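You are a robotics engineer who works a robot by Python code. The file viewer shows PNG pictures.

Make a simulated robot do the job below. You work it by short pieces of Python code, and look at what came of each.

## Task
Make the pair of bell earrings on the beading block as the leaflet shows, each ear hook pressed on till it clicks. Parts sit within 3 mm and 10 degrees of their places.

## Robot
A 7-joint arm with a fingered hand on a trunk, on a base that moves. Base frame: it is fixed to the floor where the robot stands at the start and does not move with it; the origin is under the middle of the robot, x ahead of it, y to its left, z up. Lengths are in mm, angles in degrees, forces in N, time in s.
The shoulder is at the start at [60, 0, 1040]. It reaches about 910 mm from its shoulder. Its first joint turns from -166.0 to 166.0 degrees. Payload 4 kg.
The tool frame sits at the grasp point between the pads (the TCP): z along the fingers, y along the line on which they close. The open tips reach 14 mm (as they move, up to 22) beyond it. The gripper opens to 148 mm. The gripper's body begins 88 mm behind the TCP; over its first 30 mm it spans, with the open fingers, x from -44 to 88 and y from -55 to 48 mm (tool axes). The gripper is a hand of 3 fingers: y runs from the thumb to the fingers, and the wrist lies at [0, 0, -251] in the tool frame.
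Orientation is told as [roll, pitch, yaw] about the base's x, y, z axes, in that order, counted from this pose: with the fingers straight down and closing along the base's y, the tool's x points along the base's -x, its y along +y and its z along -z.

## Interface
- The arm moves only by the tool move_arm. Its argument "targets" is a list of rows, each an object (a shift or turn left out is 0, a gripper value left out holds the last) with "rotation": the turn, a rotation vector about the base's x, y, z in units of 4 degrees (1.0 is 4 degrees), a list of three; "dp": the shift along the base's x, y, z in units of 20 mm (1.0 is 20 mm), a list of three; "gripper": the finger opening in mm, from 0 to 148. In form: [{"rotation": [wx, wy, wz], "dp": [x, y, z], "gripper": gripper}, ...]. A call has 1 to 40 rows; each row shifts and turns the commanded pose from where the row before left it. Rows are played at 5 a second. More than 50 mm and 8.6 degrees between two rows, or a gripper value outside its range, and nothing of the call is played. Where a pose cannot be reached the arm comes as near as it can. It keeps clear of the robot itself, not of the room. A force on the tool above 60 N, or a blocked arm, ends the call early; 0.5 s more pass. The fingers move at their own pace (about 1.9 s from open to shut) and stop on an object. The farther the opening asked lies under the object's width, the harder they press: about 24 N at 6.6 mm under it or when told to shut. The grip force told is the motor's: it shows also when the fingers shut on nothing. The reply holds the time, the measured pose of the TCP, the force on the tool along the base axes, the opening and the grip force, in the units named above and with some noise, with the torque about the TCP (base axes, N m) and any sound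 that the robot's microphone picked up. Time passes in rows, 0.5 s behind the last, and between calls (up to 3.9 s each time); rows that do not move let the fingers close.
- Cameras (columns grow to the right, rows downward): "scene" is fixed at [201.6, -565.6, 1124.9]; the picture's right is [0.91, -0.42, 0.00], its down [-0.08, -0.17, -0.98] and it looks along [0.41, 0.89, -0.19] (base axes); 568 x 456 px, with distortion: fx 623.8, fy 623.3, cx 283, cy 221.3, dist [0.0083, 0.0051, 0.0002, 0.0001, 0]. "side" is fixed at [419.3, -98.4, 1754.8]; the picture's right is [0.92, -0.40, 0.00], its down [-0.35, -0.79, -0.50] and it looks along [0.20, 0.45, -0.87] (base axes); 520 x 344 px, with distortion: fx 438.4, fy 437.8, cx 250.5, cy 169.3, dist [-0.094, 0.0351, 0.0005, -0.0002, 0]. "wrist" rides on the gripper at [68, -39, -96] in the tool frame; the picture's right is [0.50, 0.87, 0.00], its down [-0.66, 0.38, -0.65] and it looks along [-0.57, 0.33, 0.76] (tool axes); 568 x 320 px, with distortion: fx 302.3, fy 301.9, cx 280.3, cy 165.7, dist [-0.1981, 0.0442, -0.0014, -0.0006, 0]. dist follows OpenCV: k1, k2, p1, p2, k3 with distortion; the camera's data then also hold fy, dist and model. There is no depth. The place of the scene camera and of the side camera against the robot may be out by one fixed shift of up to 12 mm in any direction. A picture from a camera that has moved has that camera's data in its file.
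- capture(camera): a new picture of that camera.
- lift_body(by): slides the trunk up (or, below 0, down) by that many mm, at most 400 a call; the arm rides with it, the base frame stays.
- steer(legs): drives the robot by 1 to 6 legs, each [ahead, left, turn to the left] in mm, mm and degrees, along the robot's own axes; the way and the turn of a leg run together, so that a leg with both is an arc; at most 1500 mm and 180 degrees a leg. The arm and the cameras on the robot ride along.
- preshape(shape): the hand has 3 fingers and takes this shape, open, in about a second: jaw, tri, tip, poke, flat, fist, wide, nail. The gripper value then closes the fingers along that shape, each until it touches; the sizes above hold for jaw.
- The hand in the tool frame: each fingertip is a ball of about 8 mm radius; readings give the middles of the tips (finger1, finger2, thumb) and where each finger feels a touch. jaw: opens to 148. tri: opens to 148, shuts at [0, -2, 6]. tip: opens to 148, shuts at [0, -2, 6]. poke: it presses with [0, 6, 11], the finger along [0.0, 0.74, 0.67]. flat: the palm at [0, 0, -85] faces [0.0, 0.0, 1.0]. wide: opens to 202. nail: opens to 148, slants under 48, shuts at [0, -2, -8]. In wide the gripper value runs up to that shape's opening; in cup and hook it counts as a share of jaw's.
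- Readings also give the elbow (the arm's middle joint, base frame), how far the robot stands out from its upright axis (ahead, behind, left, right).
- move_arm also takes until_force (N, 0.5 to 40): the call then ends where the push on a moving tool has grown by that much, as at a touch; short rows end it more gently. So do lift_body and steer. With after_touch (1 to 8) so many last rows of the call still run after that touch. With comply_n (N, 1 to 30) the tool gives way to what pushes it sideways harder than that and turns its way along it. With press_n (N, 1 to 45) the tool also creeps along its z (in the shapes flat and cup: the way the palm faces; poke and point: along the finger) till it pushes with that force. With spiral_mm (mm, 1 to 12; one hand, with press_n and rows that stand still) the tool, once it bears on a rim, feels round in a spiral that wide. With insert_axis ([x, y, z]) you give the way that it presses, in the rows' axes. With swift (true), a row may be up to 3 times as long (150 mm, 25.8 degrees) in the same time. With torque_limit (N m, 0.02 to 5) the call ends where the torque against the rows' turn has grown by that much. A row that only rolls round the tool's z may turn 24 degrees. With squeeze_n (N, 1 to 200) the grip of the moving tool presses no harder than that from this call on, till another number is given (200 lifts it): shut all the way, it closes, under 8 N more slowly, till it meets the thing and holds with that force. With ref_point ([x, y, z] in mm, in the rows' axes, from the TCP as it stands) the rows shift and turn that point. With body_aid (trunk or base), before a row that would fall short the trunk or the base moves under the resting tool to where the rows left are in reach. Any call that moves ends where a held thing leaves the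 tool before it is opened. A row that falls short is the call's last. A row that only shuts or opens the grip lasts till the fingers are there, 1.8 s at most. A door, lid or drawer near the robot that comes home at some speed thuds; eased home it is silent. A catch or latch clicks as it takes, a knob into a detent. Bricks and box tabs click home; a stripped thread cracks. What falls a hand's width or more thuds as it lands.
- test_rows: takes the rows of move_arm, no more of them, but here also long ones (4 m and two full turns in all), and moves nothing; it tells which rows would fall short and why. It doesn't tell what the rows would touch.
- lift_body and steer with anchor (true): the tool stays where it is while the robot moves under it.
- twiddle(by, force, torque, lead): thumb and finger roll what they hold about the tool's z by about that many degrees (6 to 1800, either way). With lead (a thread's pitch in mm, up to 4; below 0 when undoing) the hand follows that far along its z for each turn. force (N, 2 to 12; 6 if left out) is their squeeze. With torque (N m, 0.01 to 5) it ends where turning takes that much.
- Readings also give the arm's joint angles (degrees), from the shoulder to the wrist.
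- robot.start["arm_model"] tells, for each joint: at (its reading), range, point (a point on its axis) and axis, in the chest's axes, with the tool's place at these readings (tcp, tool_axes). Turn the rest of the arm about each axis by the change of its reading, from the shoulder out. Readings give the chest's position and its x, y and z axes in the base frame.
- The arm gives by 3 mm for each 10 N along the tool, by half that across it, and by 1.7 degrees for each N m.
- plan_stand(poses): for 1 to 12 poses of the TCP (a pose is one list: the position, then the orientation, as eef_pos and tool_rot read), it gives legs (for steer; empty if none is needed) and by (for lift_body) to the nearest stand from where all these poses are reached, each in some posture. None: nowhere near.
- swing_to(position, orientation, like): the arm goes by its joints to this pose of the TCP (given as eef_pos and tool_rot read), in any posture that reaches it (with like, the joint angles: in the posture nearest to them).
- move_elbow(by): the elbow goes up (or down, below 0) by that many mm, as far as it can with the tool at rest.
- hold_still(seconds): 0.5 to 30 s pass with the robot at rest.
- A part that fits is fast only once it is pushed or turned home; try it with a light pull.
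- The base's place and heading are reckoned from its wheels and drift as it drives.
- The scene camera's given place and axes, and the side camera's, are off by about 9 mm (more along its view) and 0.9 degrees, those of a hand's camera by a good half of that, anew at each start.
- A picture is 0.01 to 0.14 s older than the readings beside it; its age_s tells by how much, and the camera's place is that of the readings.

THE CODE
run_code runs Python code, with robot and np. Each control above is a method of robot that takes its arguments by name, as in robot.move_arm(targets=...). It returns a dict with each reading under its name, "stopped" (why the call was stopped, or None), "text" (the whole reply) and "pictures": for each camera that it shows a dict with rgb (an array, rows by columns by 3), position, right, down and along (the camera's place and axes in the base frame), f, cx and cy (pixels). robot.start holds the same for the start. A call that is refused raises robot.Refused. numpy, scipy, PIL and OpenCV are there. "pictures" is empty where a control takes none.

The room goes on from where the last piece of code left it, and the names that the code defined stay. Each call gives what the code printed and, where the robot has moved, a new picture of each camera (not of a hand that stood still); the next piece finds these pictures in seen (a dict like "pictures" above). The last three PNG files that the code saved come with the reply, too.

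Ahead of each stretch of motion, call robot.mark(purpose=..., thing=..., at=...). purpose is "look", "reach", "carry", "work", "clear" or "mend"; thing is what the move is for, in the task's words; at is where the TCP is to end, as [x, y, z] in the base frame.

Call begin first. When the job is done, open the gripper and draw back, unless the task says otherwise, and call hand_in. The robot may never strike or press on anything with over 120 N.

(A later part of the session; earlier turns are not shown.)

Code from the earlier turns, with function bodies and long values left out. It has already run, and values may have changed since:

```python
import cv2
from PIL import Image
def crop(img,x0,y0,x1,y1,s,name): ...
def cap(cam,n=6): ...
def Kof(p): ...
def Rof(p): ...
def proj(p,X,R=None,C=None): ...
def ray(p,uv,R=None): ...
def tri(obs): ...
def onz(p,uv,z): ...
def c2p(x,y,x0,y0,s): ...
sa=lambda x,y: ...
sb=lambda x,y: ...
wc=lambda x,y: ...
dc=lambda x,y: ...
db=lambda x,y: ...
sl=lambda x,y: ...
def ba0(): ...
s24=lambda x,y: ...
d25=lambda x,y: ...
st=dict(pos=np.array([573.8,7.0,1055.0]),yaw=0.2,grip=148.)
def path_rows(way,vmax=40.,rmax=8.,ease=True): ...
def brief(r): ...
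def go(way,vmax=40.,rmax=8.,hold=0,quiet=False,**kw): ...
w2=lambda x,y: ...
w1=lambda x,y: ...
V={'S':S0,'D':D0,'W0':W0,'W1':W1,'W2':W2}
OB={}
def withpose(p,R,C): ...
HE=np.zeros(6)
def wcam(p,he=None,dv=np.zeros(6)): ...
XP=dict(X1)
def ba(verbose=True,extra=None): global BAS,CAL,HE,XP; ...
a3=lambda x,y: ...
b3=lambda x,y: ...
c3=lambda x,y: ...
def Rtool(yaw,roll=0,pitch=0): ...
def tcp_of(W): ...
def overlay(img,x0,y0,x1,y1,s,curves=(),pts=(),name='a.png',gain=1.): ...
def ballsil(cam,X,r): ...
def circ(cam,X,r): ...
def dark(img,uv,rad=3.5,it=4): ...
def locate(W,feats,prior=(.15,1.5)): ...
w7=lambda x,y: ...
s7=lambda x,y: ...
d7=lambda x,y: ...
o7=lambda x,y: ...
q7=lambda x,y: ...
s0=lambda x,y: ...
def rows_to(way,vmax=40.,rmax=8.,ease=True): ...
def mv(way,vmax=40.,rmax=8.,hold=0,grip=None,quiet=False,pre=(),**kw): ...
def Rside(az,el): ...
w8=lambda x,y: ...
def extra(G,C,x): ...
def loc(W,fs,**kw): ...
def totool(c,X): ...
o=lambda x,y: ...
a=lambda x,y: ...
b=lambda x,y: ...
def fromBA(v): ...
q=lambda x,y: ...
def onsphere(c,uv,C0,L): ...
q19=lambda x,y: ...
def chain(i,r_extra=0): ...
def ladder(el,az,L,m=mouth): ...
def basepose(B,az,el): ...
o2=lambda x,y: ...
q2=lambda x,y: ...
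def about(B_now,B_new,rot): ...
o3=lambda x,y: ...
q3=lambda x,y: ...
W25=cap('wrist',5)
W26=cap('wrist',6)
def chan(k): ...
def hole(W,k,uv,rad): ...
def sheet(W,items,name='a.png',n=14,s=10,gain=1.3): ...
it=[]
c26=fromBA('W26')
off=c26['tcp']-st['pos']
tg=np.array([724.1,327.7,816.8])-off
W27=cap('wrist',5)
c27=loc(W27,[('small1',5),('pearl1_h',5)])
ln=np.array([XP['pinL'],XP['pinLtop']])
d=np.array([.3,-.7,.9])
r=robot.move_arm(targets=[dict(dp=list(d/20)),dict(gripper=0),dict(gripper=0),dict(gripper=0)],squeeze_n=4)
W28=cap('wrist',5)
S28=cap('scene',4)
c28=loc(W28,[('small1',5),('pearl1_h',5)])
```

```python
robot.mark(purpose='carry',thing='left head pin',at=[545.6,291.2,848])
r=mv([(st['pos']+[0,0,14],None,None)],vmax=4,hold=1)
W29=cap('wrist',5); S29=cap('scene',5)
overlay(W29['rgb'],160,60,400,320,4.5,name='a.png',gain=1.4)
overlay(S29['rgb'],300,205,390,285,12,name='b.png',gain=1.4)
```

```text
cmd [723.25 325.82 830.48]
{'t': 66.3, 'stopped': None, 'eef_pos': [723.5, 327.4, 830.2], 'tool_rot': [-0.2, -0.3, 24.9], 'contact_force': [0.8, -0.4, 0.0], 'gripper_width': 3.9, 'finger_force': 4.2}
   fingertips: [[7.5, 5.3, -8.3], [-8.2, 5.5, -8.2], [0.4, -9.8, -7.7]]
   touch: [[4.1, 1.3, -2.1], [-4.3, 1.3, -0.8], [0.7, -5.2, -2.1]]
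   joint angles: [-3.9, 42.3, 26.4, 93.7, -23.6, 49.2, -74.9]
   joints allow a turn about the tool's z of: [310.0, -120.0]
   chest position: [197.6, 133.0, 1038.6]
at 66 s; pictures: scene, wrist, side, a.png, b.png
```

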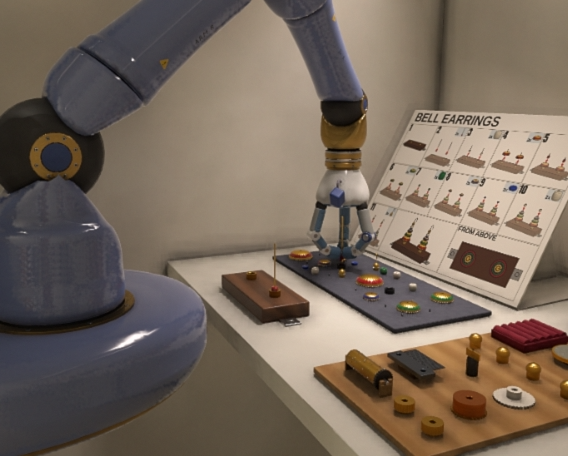

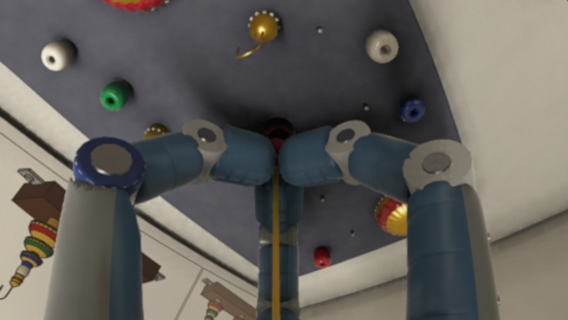

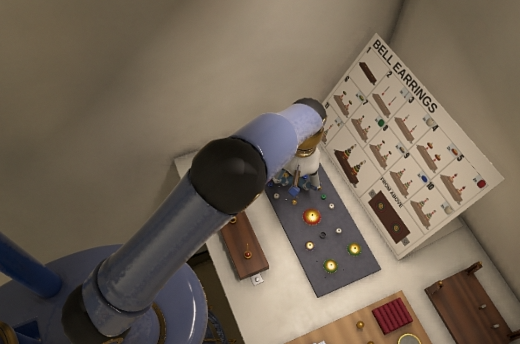

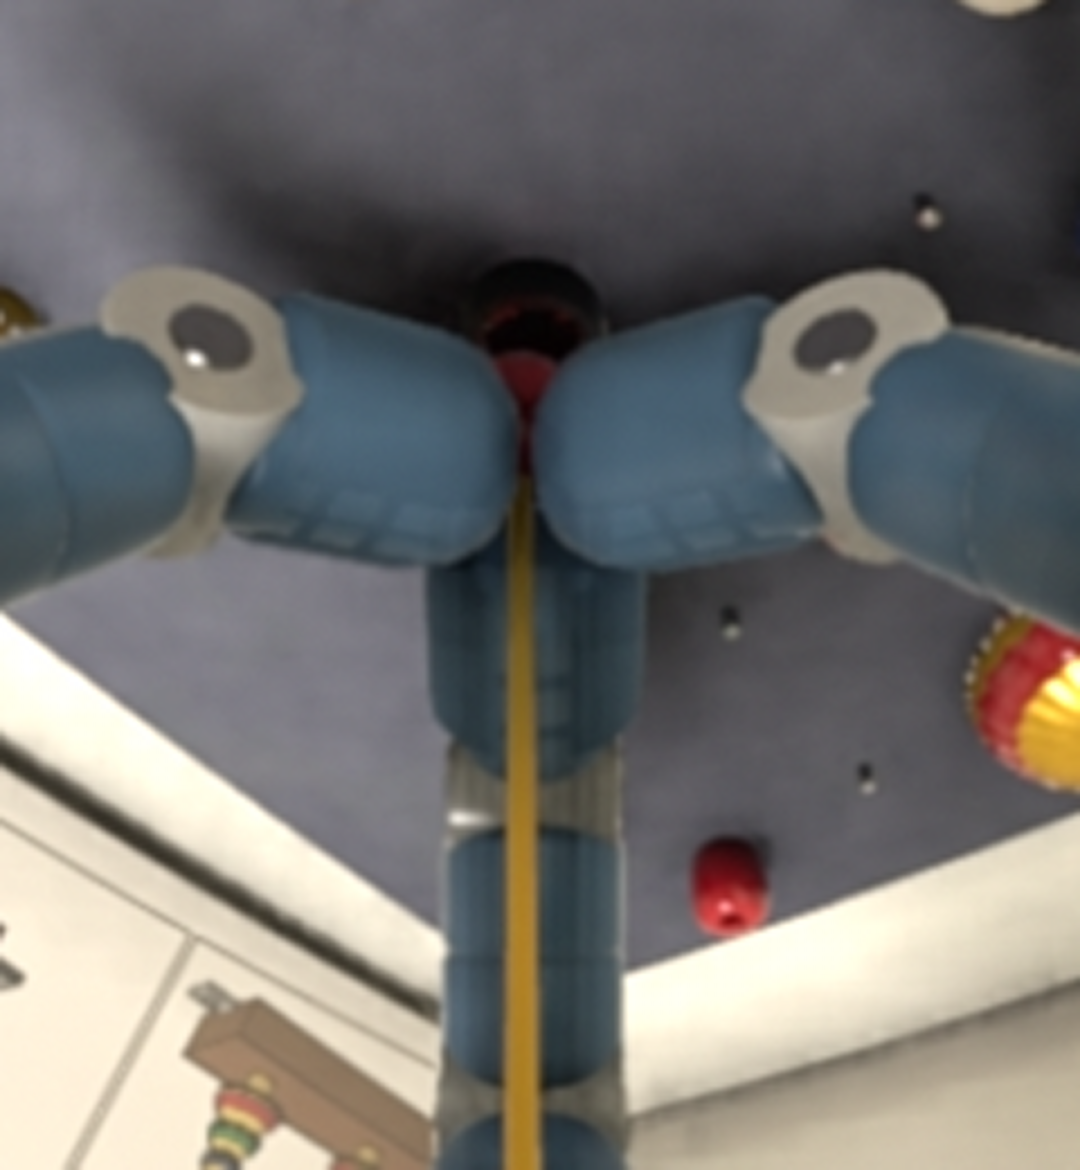

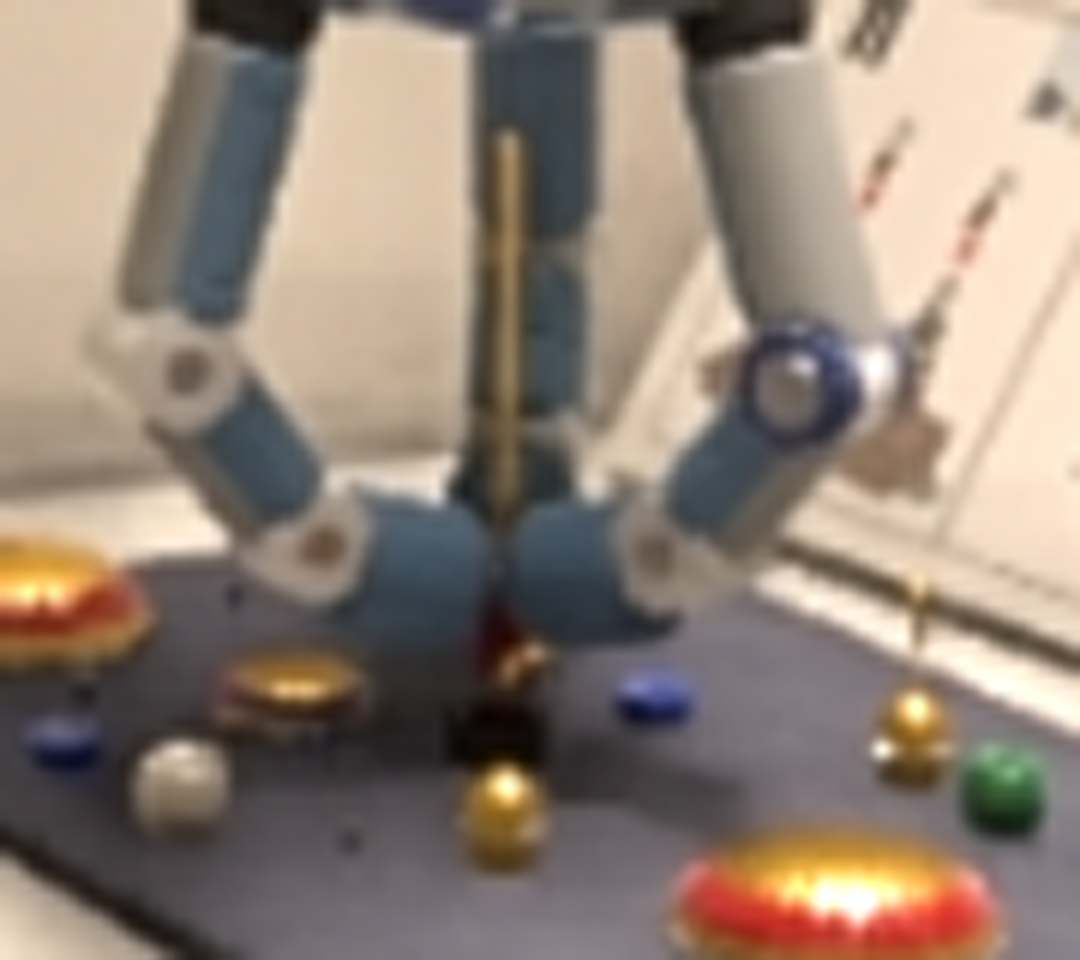

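```python
off=np.array([0.3,1.0,1.0])
tg=np.array([545.6,291.2,845.5])-off
robot.mark(purpose='carry',thing='left head pin',at=list(tg))
r=mv([([720,326,856],23,None),([560,294,858],2,None),(tg,0,None)],vmax=25,hold=2)
W30=cap('wrist',6); S30=cap('scene',8); print(tcp_of(W30)[0])
overlay(W30['rgb'],220,95,340,215,9,name='a.png',gain=1.5)
overlay(S30['rgb'],215,195,295,295,11,name='b.png',gain=1.4)
overlay(W30['rgb'],0,0,568,320,2.5,name='c.png')
```

```text
cmd [545.3 290.2 844.5]
{'t': 68.8, 'stopped': None, 'eef_pos': [544.6, 292.0, 843.7], 'tool_rot': [0.2, -0.5, 0.2], 'contact_force': [-0.9, -0.9, 0.4], 'gripper_width': 3.9, 'finger_force': 4.3}
   mean force: [-0.27, 0.03, -0.59]
   fingertips: [[8.1, 3.6, -8.6], [-7.6, 4.3, -8.1], [0.1, -11.1, -7.2]]
   touch: [[5.0, 0.7, -1.0], [-4.1, 0.5, 0.0], [0.3, -6.3, -1.8]]
   joint angles: [-5.3, 17.3, 25.7, 132.9, -14.2, 31.7, -48.0]
   joints allow a turn about the tool's z of: [290.0, -170.0]
   chest position: [197.4, 133.0, 1038.6]
[547.21  289.727 846.493]
at 69 s; pictures: scene, wrist, side, a.png, b.png, c.png
```

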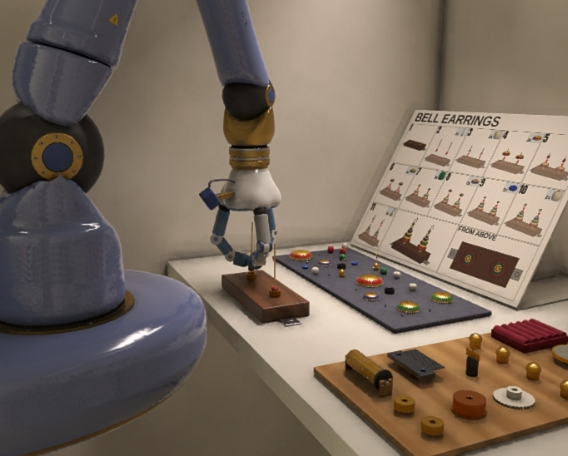

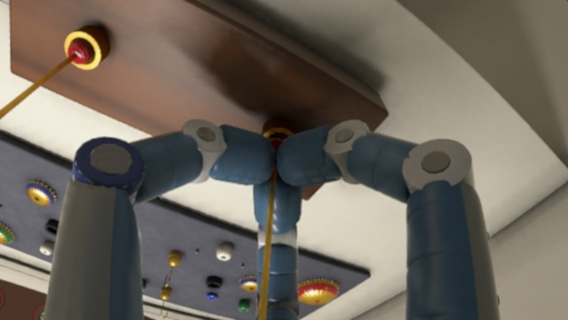

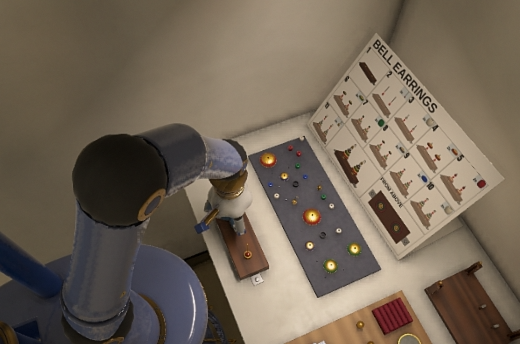

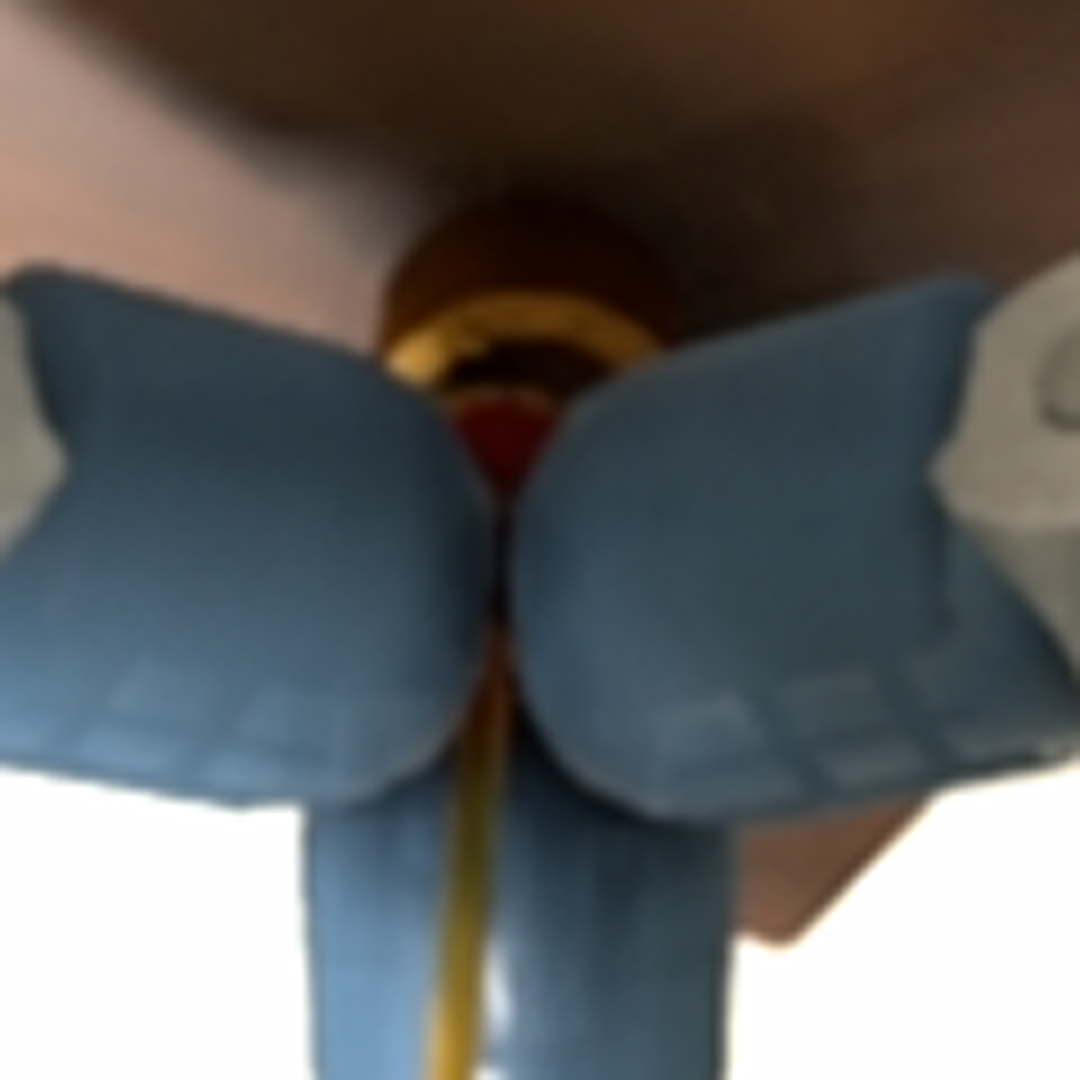

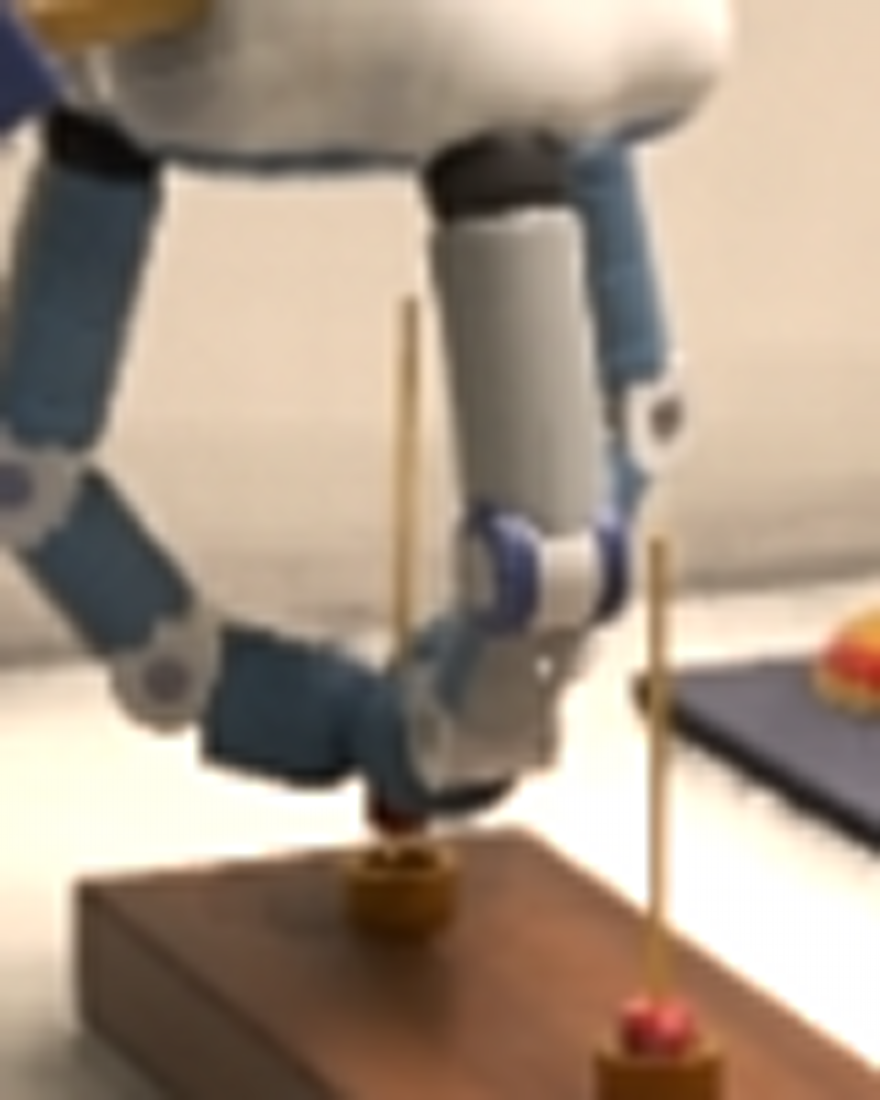

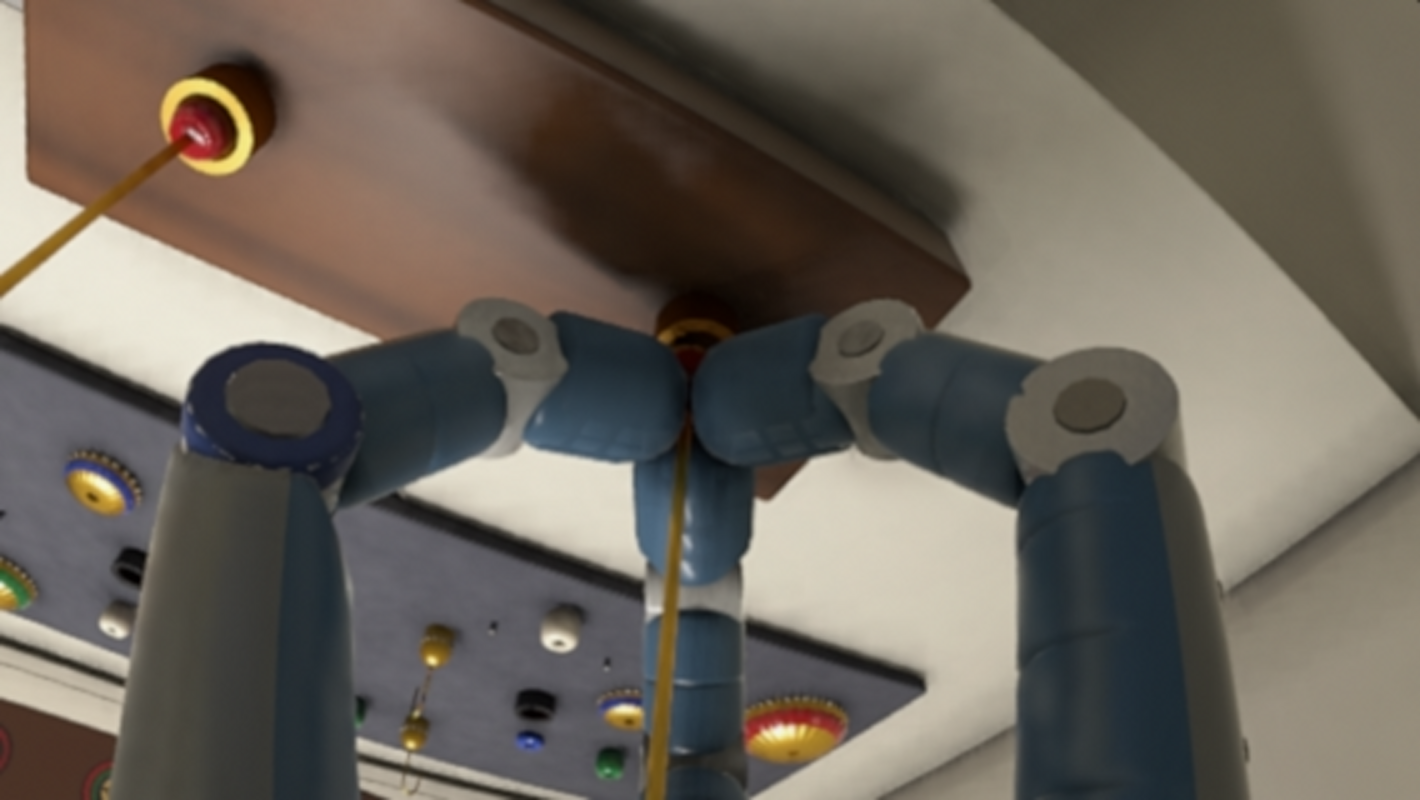

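```python
o4=lambda x,y:c2p(x,y,220,95,9); q4=lambda x,y:c2p(x,y,215,195,11)
F={'sockR':(d25(208,126),.4),'blkFL':(d25(971,286),.5),'blkBL':(o4(783,952),.5),'blkBR':(d25(27,179),.5),'pearl1_h':(dark(W30['f32'],d25(559,643),3),.3),'sockL':(o4(527,432),1.5)}
c30=locate(W30,F,prior=(.3,2)); c30['Rt']=tcp_of(W30)[1]; print(c30['tcp'],c30['res'],c30['d'])
def lineplane(c,uv1,uv2):
    d=ray(c,[uv1,uv2]); n=np.cross(d[0],d[1]); n/=np.linalg.norm(n); return n,n@c['position']
def line3(planes,z):
    A=np.array([p[0][:2] for p in planes]); b=np.array([p[1]-p[0][2]*z for p in planes]); return np.r_[np.linalg.lstsq(A,b,rcond=None)[0],z]
pl=[lineplane(c30,o4(485,720),d25(656,790)),lineplane(CAL['S'],q4(410,305),q4(401,640))]
for z in (836,843,870,910): print(line3(pl,z))
Bp=line3(pl,836); ax=line3(pl,910)-Bp; ax/=np.linalg.norm(ax)
cur=lambda c:[(circ(c,XP['sockL'],8),(255,255,0)),(circ(c,XP['sockL'],5.3),(255,255,0))]+[(circ(c,Bp+k*ax,rr),(0,255,0)) for k,rr in ((0,3.2),(2.2,5))]
overlay(W30['rgb'],250,110,310,170,16,cur(c30),name='a.png',gain=2)
overlay(S30['rgb'],235,255,270,290,26,cur(CAL['S']),name='b.png',gain=1.4)
```

```text
[545.036 290.199 846.854] {'sockR': array([0.06, 0.21]), 'blkFL': array([-0.04,  0.09]), 'blkBL': array([-0.28, -0.07]), 'blkBR': array([-0.31, -0.54]), 'pearl1_h': array([0.34, 0.02]), 'sockL': array([-0.09, -0.75])} [-0.002  0.003  0.003 -2.174  0.472  0.361]
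[544.373 289.529 836.   ]
[544.584 289.339 843.   ]
[545.398 288.606 870.   ]
[546.603 287.521 910.   ]
at 69 s; pictures: a.png, b.png
```

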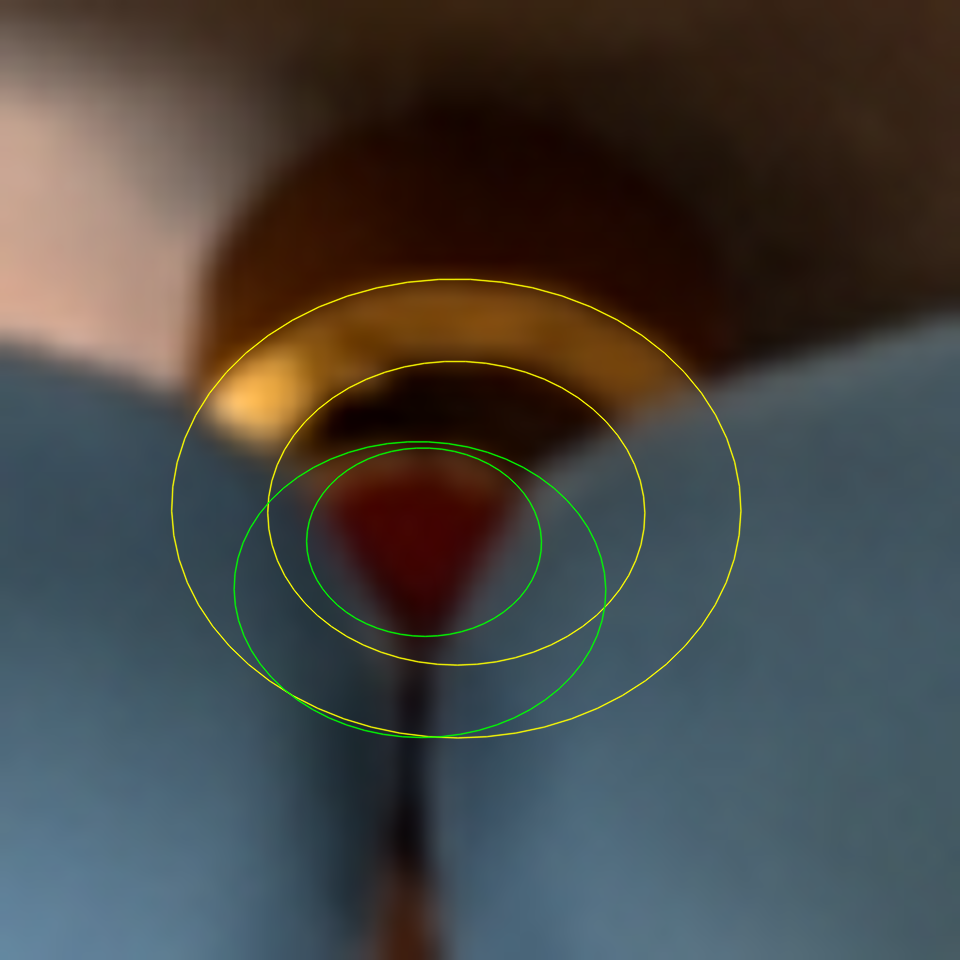

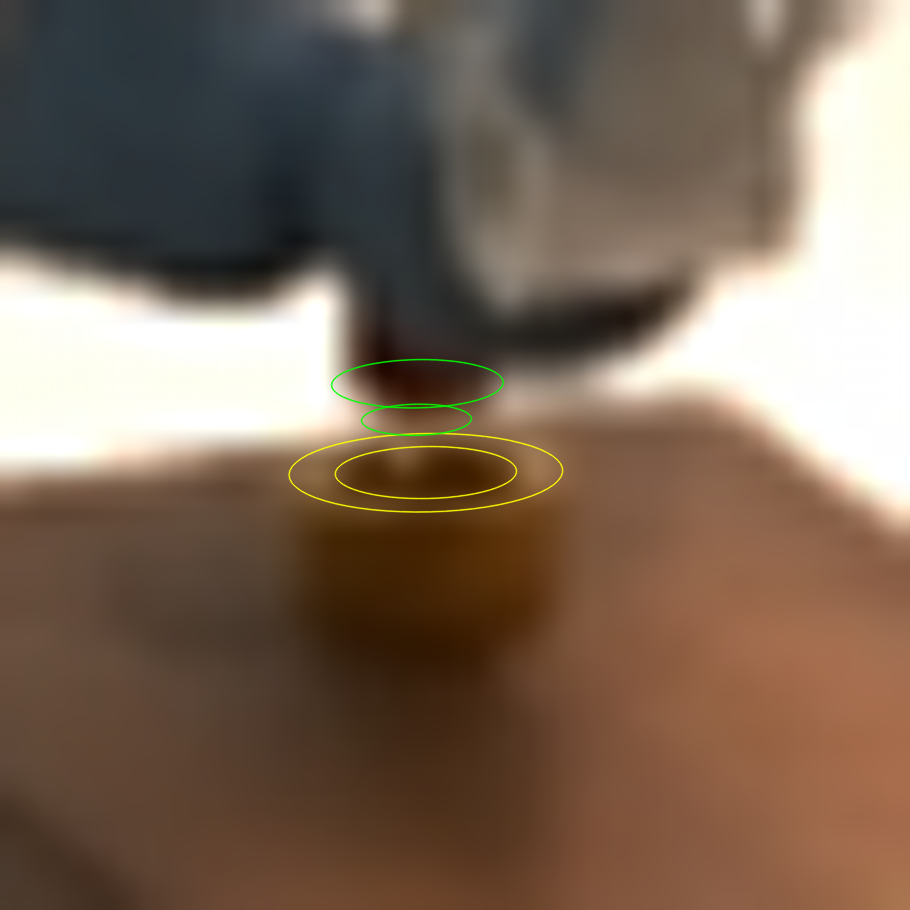

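```python
p=st['pos']+[1.1,1.65,0]
robot.mark(purpose='carry',thing='left head pin',at=list(p-[0,0,12.5]))
r=mv([(p-[0,0,1],None,None),(p-[0,0,12.5],None,None)],vmax=1.6,until_force=2.0)
W31=cap('wrist',4); S31=cap('scene',5)
overlay(W31['rgb'],220,95,340,215,8,name='a.png',gain=1.5)
overlay(S31['rgb'],215,195,295,295,11,name='b.png',gain=1.4)
```

```text
STOPPED stopped in row 10: the force on the tool changed by as much as was asked; the commanded pose now lies on the row's line, as far along as the tool got
cmd [546.4  291.85 832.  ]
{'t': 71.6, 'stopped': "stopped in row 10: the force on the tool changed by as much as was asked; the commanded pose now lies on the row's line, as far along as the tool got", 'eef_pos': [546.4, 293.2, 831.9], 'tool_rot': [0.2, -0.3, 0.2], 'contact_force': [-0.7, 1.0, -0.4], 'gripper_width': 3.0, 'finger_force': 3.9}
   fingertips: [[9.2, 4.1, -8.1], [-7.6, 4.3, -8.1], [-0.3, -10.2, -8.1]]
   touch: [[4.8, 1.7, -0.6], [-2.3, 1.5, -1.7], [1.5, -6.1, -0.7]]
   joint angles: [-6.7, 19.5, 24.5, 132.8, -16.1, 29.9, -46.2]
   joints allow a turn about the tool's z of: [290.0, -170.0]
   chest position: [197.5, 133.0, 1038.6]
   stopped in row 10: the force on the tool changed by as much as was asked; the commanded pose now lies on the row's line, as far along as the tool got
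at 72 s; pictures: scene, wrist, side, a.png, b.png
```

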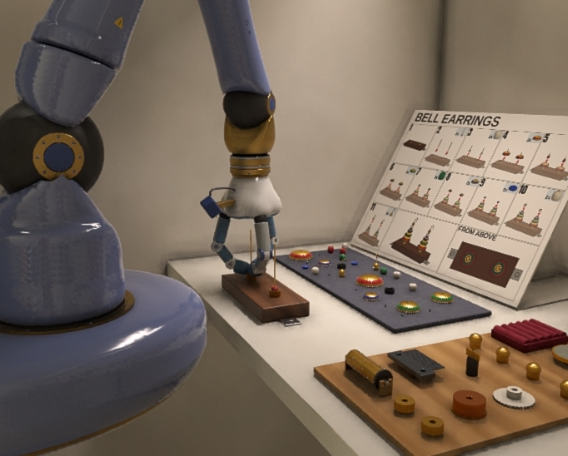

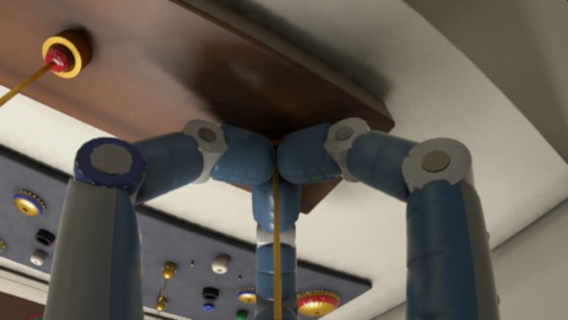

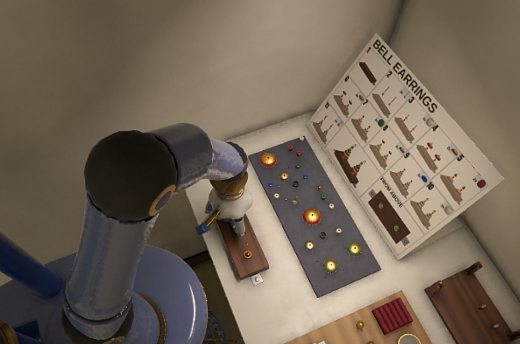

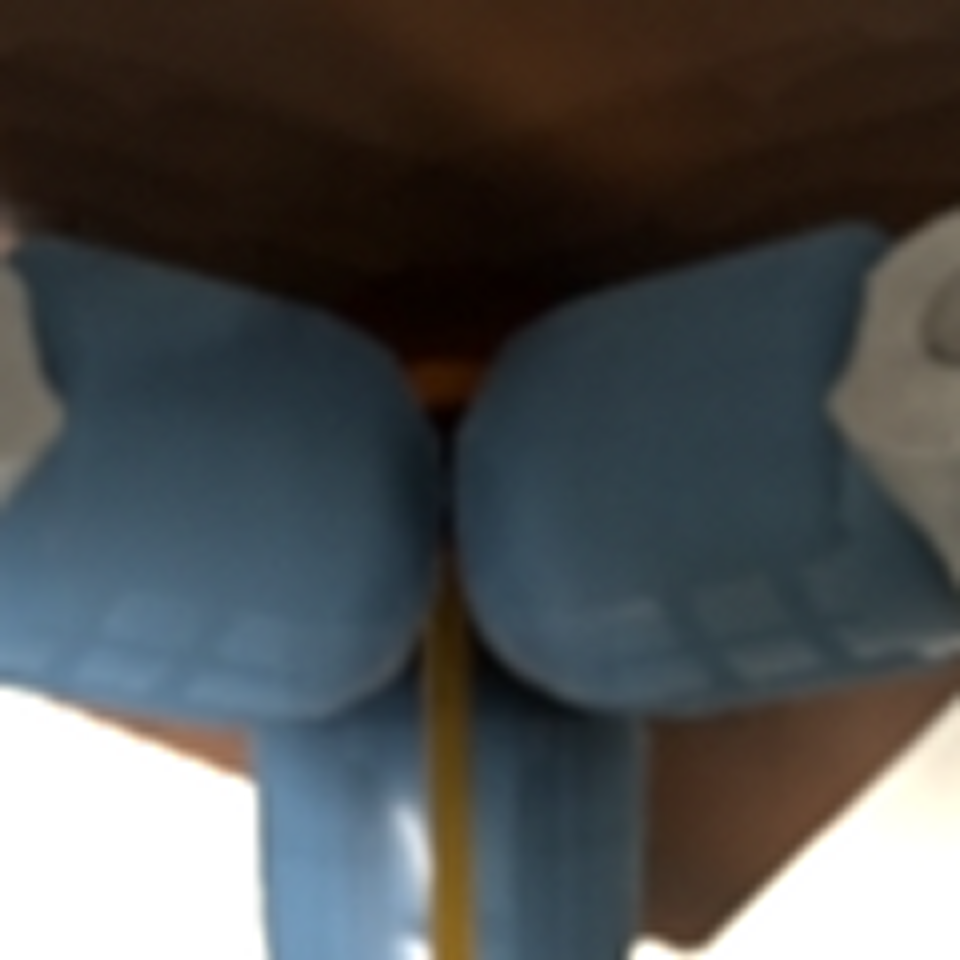

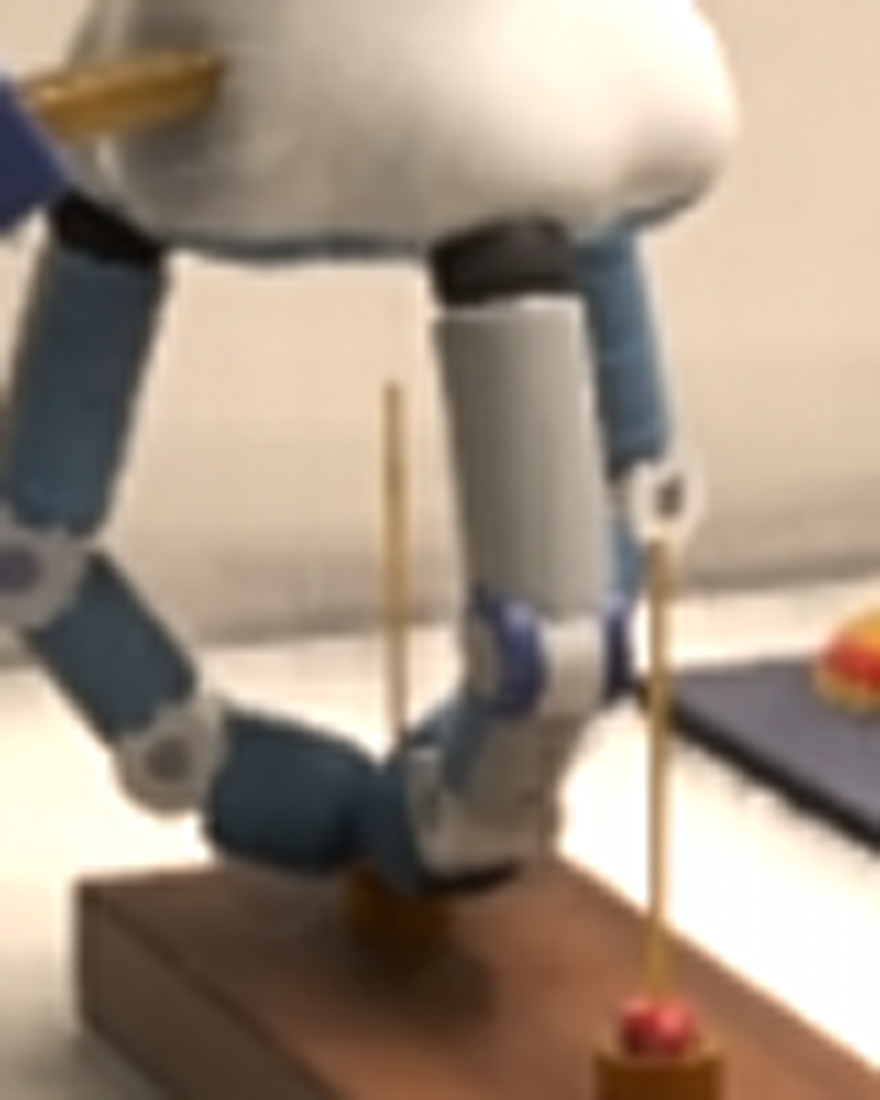

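```python
st['pos']=np.array([546.4,291.85,832.3])
robot.mark(purpose='clear',thing='left head pin',at=[546.4,291.85,914])
st['grip']=22
r=mv([(st['pos']+[0,0,12],None,None),([546.4,291.85,914],None,None)],vmax=20,pre=[dict(gripper=22)],hold=1)
W32=cap('wrist',8); S32=cap('scene',12); print(tcp_of(W32)[0])
overlay(W32['rgb'],0,0,568,320,2.5,name='a.png')
overlay(S32['rgb'],225,205,305,305,11,name='b.png',gain=1.2)
it=[]
cur=[]
for k,v in [('pearl1','W26'),('pearl1','W8'),('pearl2','W3'),('pearl2','W5'),('pearl3','W26'),('pearl3','W20'),('pearl4','W20'),('pearl4','W3')]:
    c=CAL[v]; uv=proj(c,XP[k])[0]; x,y=uv.round().astype(int); x0=max(x-18,0); y0=max(y-18,0)
    t=overlay(V[v]['rgb'],x0,y0,x0+36,y0+36,8,[(circ(c,XP[k]+[0,0,dz],5.8),(0,255,0)) for dz in (-2.5,2.5)],name=None); cv2.putText(t,k,(3,14),0,.5,(255,255,255),1); it.append(t)
Image.fromarray(np.vstack([np.hstack(it[:4]),np.hstack(it[4:])])).save('c.png')
```

```text
cmd [546.4  291.85 914.  ]
{'t': 74.4, 'stopped': None, 'eef_pos': [546.7, 294.2, 914.1], 'tool_rot': [0.2, -0.3, 0.3], 'contact_force': [0.7, 1.2, -1.0], 'gripper_width': 21.4, 'finger_force': 0.1}
   fingertips: [[16.0, 8.9, -8.8], [-17.3, 8.5, -8.4], [0.3, -18.3, -8.4]]
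   joint angles: [-1.0, 7.3, 29.4, 128.8, -5.0, 44.6, -56.4]
   joints allow a turn about the tool's z of: [230.0, -120.0]
   chest position: [197.4, 133.0, 1038.6]
[546.361 292.324 915.538]
at 74 s; pictures: scene, wrist, side, a.png, b.png, c.png
```

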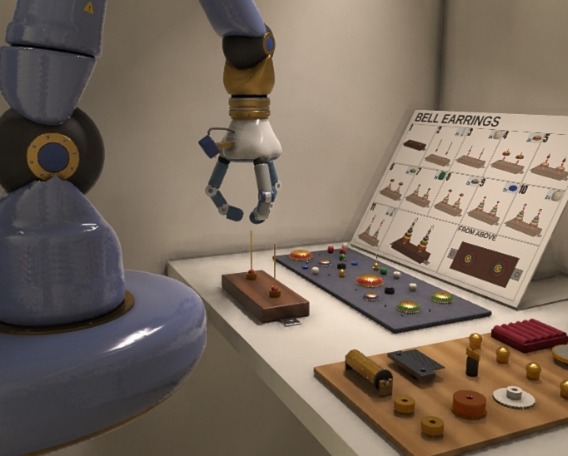

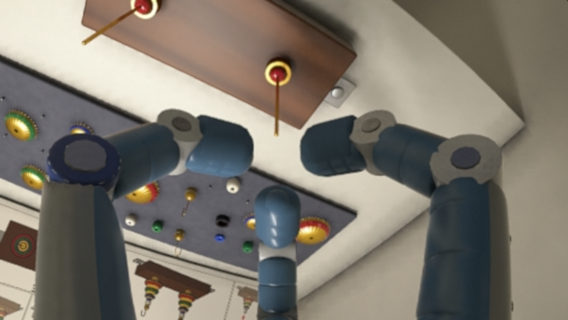

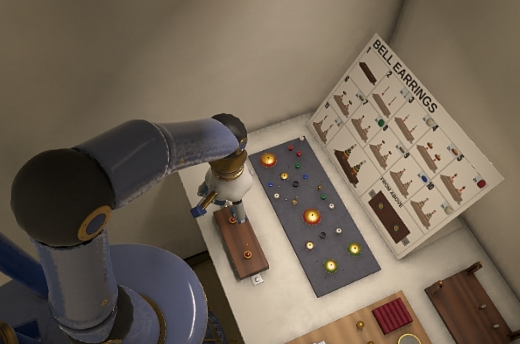

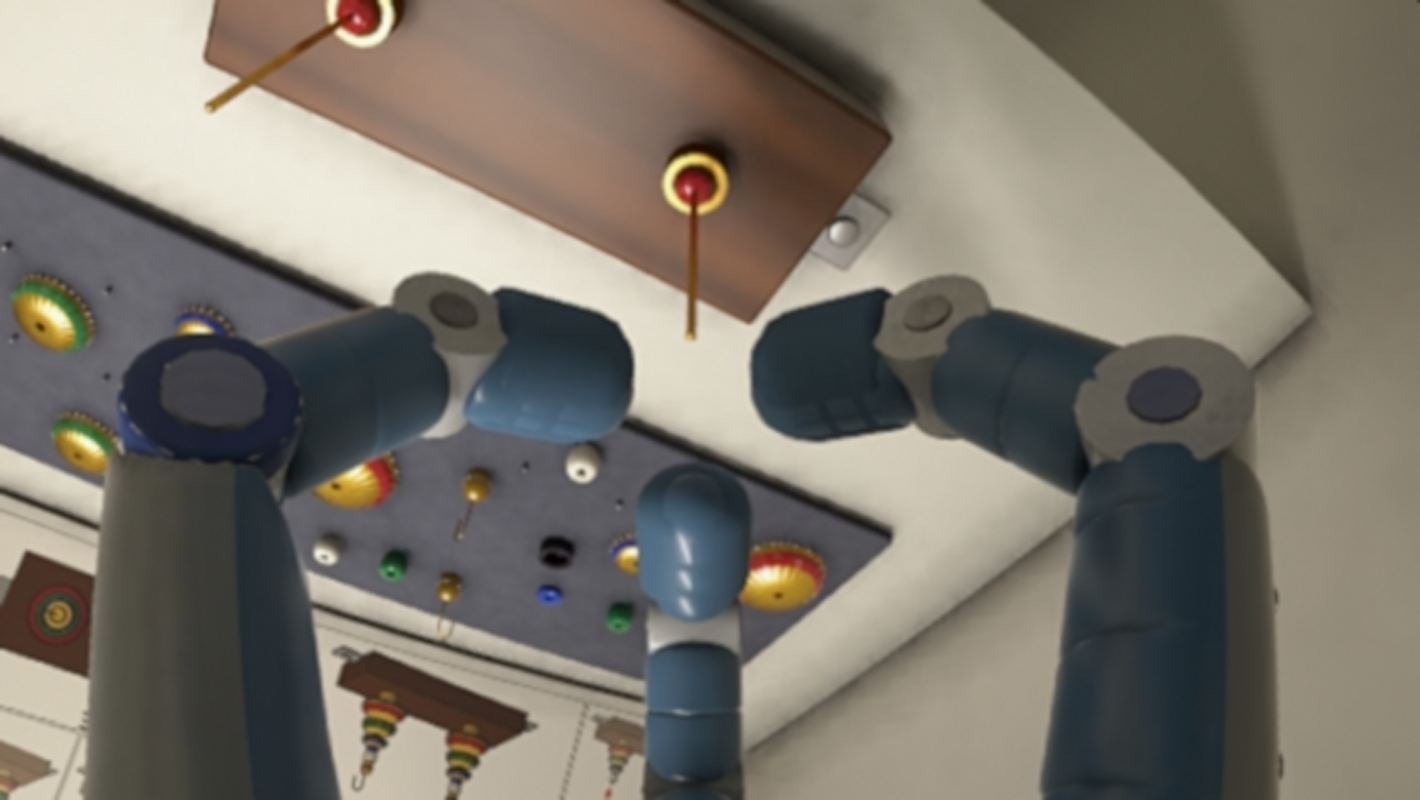

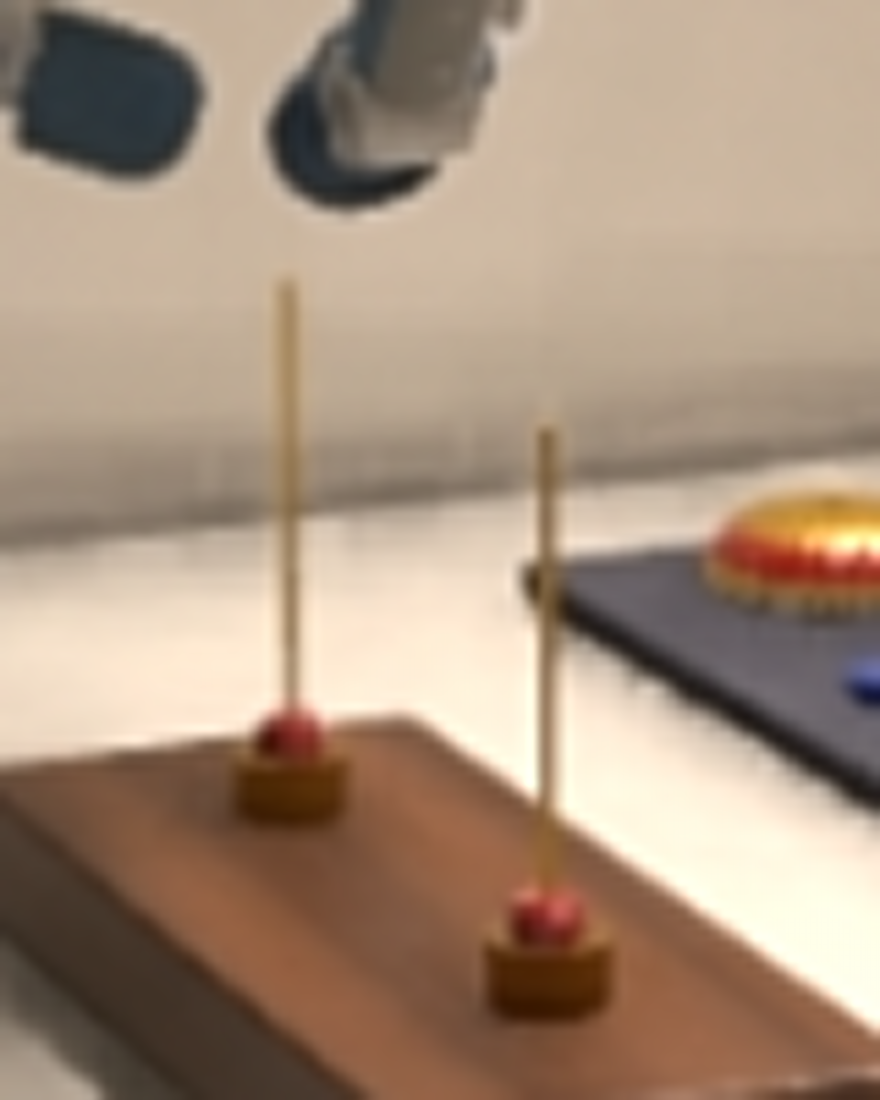

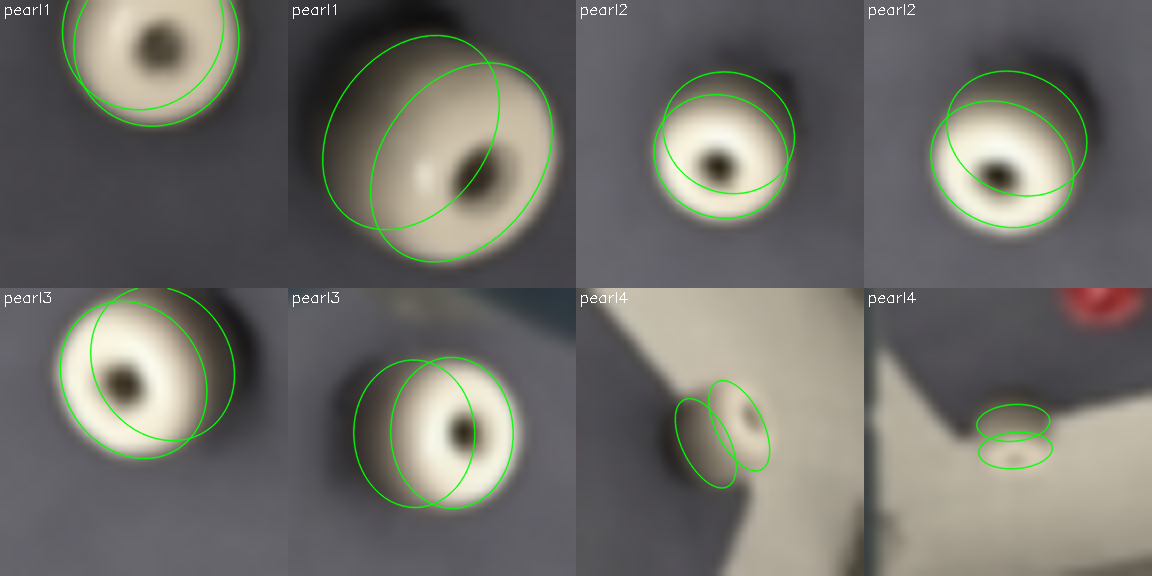

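```python
from scipy.ndimage import map_coordinates
def wirefit(im,a,b,hw,tip=True,sign=-1):
    """fit a thin line from a toward b (b = its end) on one channel image"""
    a=np.array(a,float); b=np.array(b,float)
    for _ in range(3):
        L=np.linalg.norm(b-a); d=(b-a)/L; n=np.array([-d[1],d[0]]); t=np.arange(0,L-2.5,1.); s=np.arange(-hw-1.5,hw+1.51,.25)
        G=a+t[:,None,None]*d+s[None,:,None]*n; v=map_coordinates(im,[G[...,1],G[...,0]],order=1)
        l=v[:,s<-hw].mean(1); r_=v[:,s>hw].mean(1); bg=l[:,None]+(r_-l)[:,None]*(s-s[0])/(s[-1]-s[0])
        w=np.clip(sign*(v-bg),0,None)*(np.abs(s)<=hw); w=np.clip(w-.15*w.max(1)[:,None],0,None); m=w.sum(1)+1e-6; c=(w*s).sum(1)/m
        ok=np.ones(len(t),bool)
        for _ in range(3):
            co=np.polyfit(t[ok],c[ok],1,w=np.sqrt(m[ok])); e=np.abs(np.polyval(co,t)-c); ok=e<max(.12,2.5*np.median(e))
        a,b=a+n*co[1],b+n*np.polyval(co,L)
    if tip:
        L=np.linalg.norm(b-a); d=(b-a)/L; n=np.array([-d[1],d[0]]); t=np.arange(-8,6,.1); G=b+t[:,None,None]*d+s[None,:,None]*n; v=map_coordinates(im,[G[...,1],G[...,0]],order=1)
        pr=(sign*(v-v[:,np.abs(s)>hw].mean(1)[:,None]))[:,np.abs(s)<=hw].sum(1); top=np.median(pr[t<-4]); i=np.where((pr<top/2)&(t>-4))[0]
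        if len(i): b=b+d*t[i[0]]
    return a,b
q5=lambda x,y:c2p(x,y,225,205,11)
sL=wirefit(S32['f32'][:,:,2],q5(291,680),q5(288,280),2.2); sR=wirefit(S32['f32'][:,:,2],q5(547,800),q5(548,425),2.2)
wL=wirefit(W32['f32'][:,:,2],d25(692,303),d25(691,340),4); wR=wirefit(W32['f32'][:,:,2],d25(240,86),d25(205,110),4)
w25=wirefit(W25['f32'][:,:,2],c2p(630,210,140,90,5),c2p(690,90,140,90,5),4)
print(sL,sR,wL,wR,w25)
V['W32']=W32; V['W25']=W25
it=[]
for k,uv,rad in [('pearl1_h',d25(581,472),3),('pearl3_h',d25(323,554),2.5),('mid1',d25(39,326),2.8),('bigL',d25(779,596),2.8),('bigR',d25(336,486),2.8)]:
    q_=hole(W32,k,uv,rad); it.append((k,q_)); OB[(k,'W32')]=(q_,.25)
for k,uv in dict(sockL=d25(695,182),blkFL=d25(892,137),blkBL=d25(753,325),blkBR=d25(204,58),matFL=d25(892,538),green2=d25(393,565),green1=d25(619,617),blue2=d25(549,594)).items(): OB[(k,'W32')]=(uv,.5); it.append((k,uv))
for k,v,uv in [('tipL','W32',wL[1]),('tipR','W32',wR[1]),('tipR','W25',w25[1]),('tipL','S',sL[1]),('tipR','S',sR[1])]: OB[(k,v)]=(uv,.3)
it+=[('tipL',wL[1]),('tipR',wR[1])]
o5=lambda x,y:c2p(x,y,140,90,5)
for k,uv in dict(sockR=o5(430,531),blkFL=o5(790,155),blkBR=o5(345,992)).items(): OB[(k,'W25')]=(uv,.5)
OB[('pearl1_h','W25')]=(hole(W25,'pearl1_h',[412,256],3),.3)
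V['W30']=W30
for k,(uv,sg) in F.items(): OB[(k,'W30')]=(uv,sg)
sheet(W32,it)
def ba2(**kw):
    ba(verbose=False,**kw); s=BAS; vs=list(V)
    print('rms',np.sqrt(np.mean(s.fun**2)),'HE',np.degrees(HE[:3]),HE[3:])
    for (k,v),(uv,sg) in OB.items():
        e=proj(CAL[v],XP[k])[0]-uv
        if np.abs(e).max()>max(1.0,2*sg): print('  res',k,v,e.round(1))
ba2()
for k in ('sockL','tipL','sockR','tipR','pearl1','pearl2'): print(k,XP[k].round(2))
for v in ('W25','W30','W32'): print(v,BAS.x[6+6*list(V).index(v):][:6]*[57.3,57.3,57.3,1,1,1])
c32=fromBA('W32'); print(c32['tcp'],st['pos'])
```

```text
(array([250.965, 266.364]), array([250.64 , 229.801])) (array([274.345, 277.273]), array([274.342, 243.582])) (array([276.329, 120.895]), array([275.939, 135.396])) (array([95.816, 34.269]), array([82.535, 43.15 ])) (array([263.761, 130.672]), array([277.102, 108.58 ]))
rms 0.7377074880822893 HE [-0.142 -0.058  0.227] [ 1.552 -1.038  0.139]
  res blkFR S [1.1 0. ]
  res green2_h W2 [-0.1  1. ]
  res blkBL W5 [-1.   0.1]
  res lyHead W7 [-1.2  2.3]
  res bigR W32 [-0.2 -2.5]
  res blkBL W32 [-1.2 -0.5]
sockL [545.46 291.35 831.37]
tipL [546.03 291.4  898.61]
sockR [544.75 201.49 831.35]
tipR [545.04 201.1  898.31]
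pearl1 [666.8  314.05 814.88]
pearl2 [760.39 176.4  814.84]
W25 [ 0.045 -0.005 -0.051  0.584  0.48   0.346]
W30 [-0.001  0.059  0.091 -1.932  0.245 -0.411]
W32 [ 0.015 -0.052 -0.044 -0.13  -0.551  0.406]
[546.231 291.773 915.944] [546.4  291.85 914.  ]
at 74 s; pictures: a.png
```

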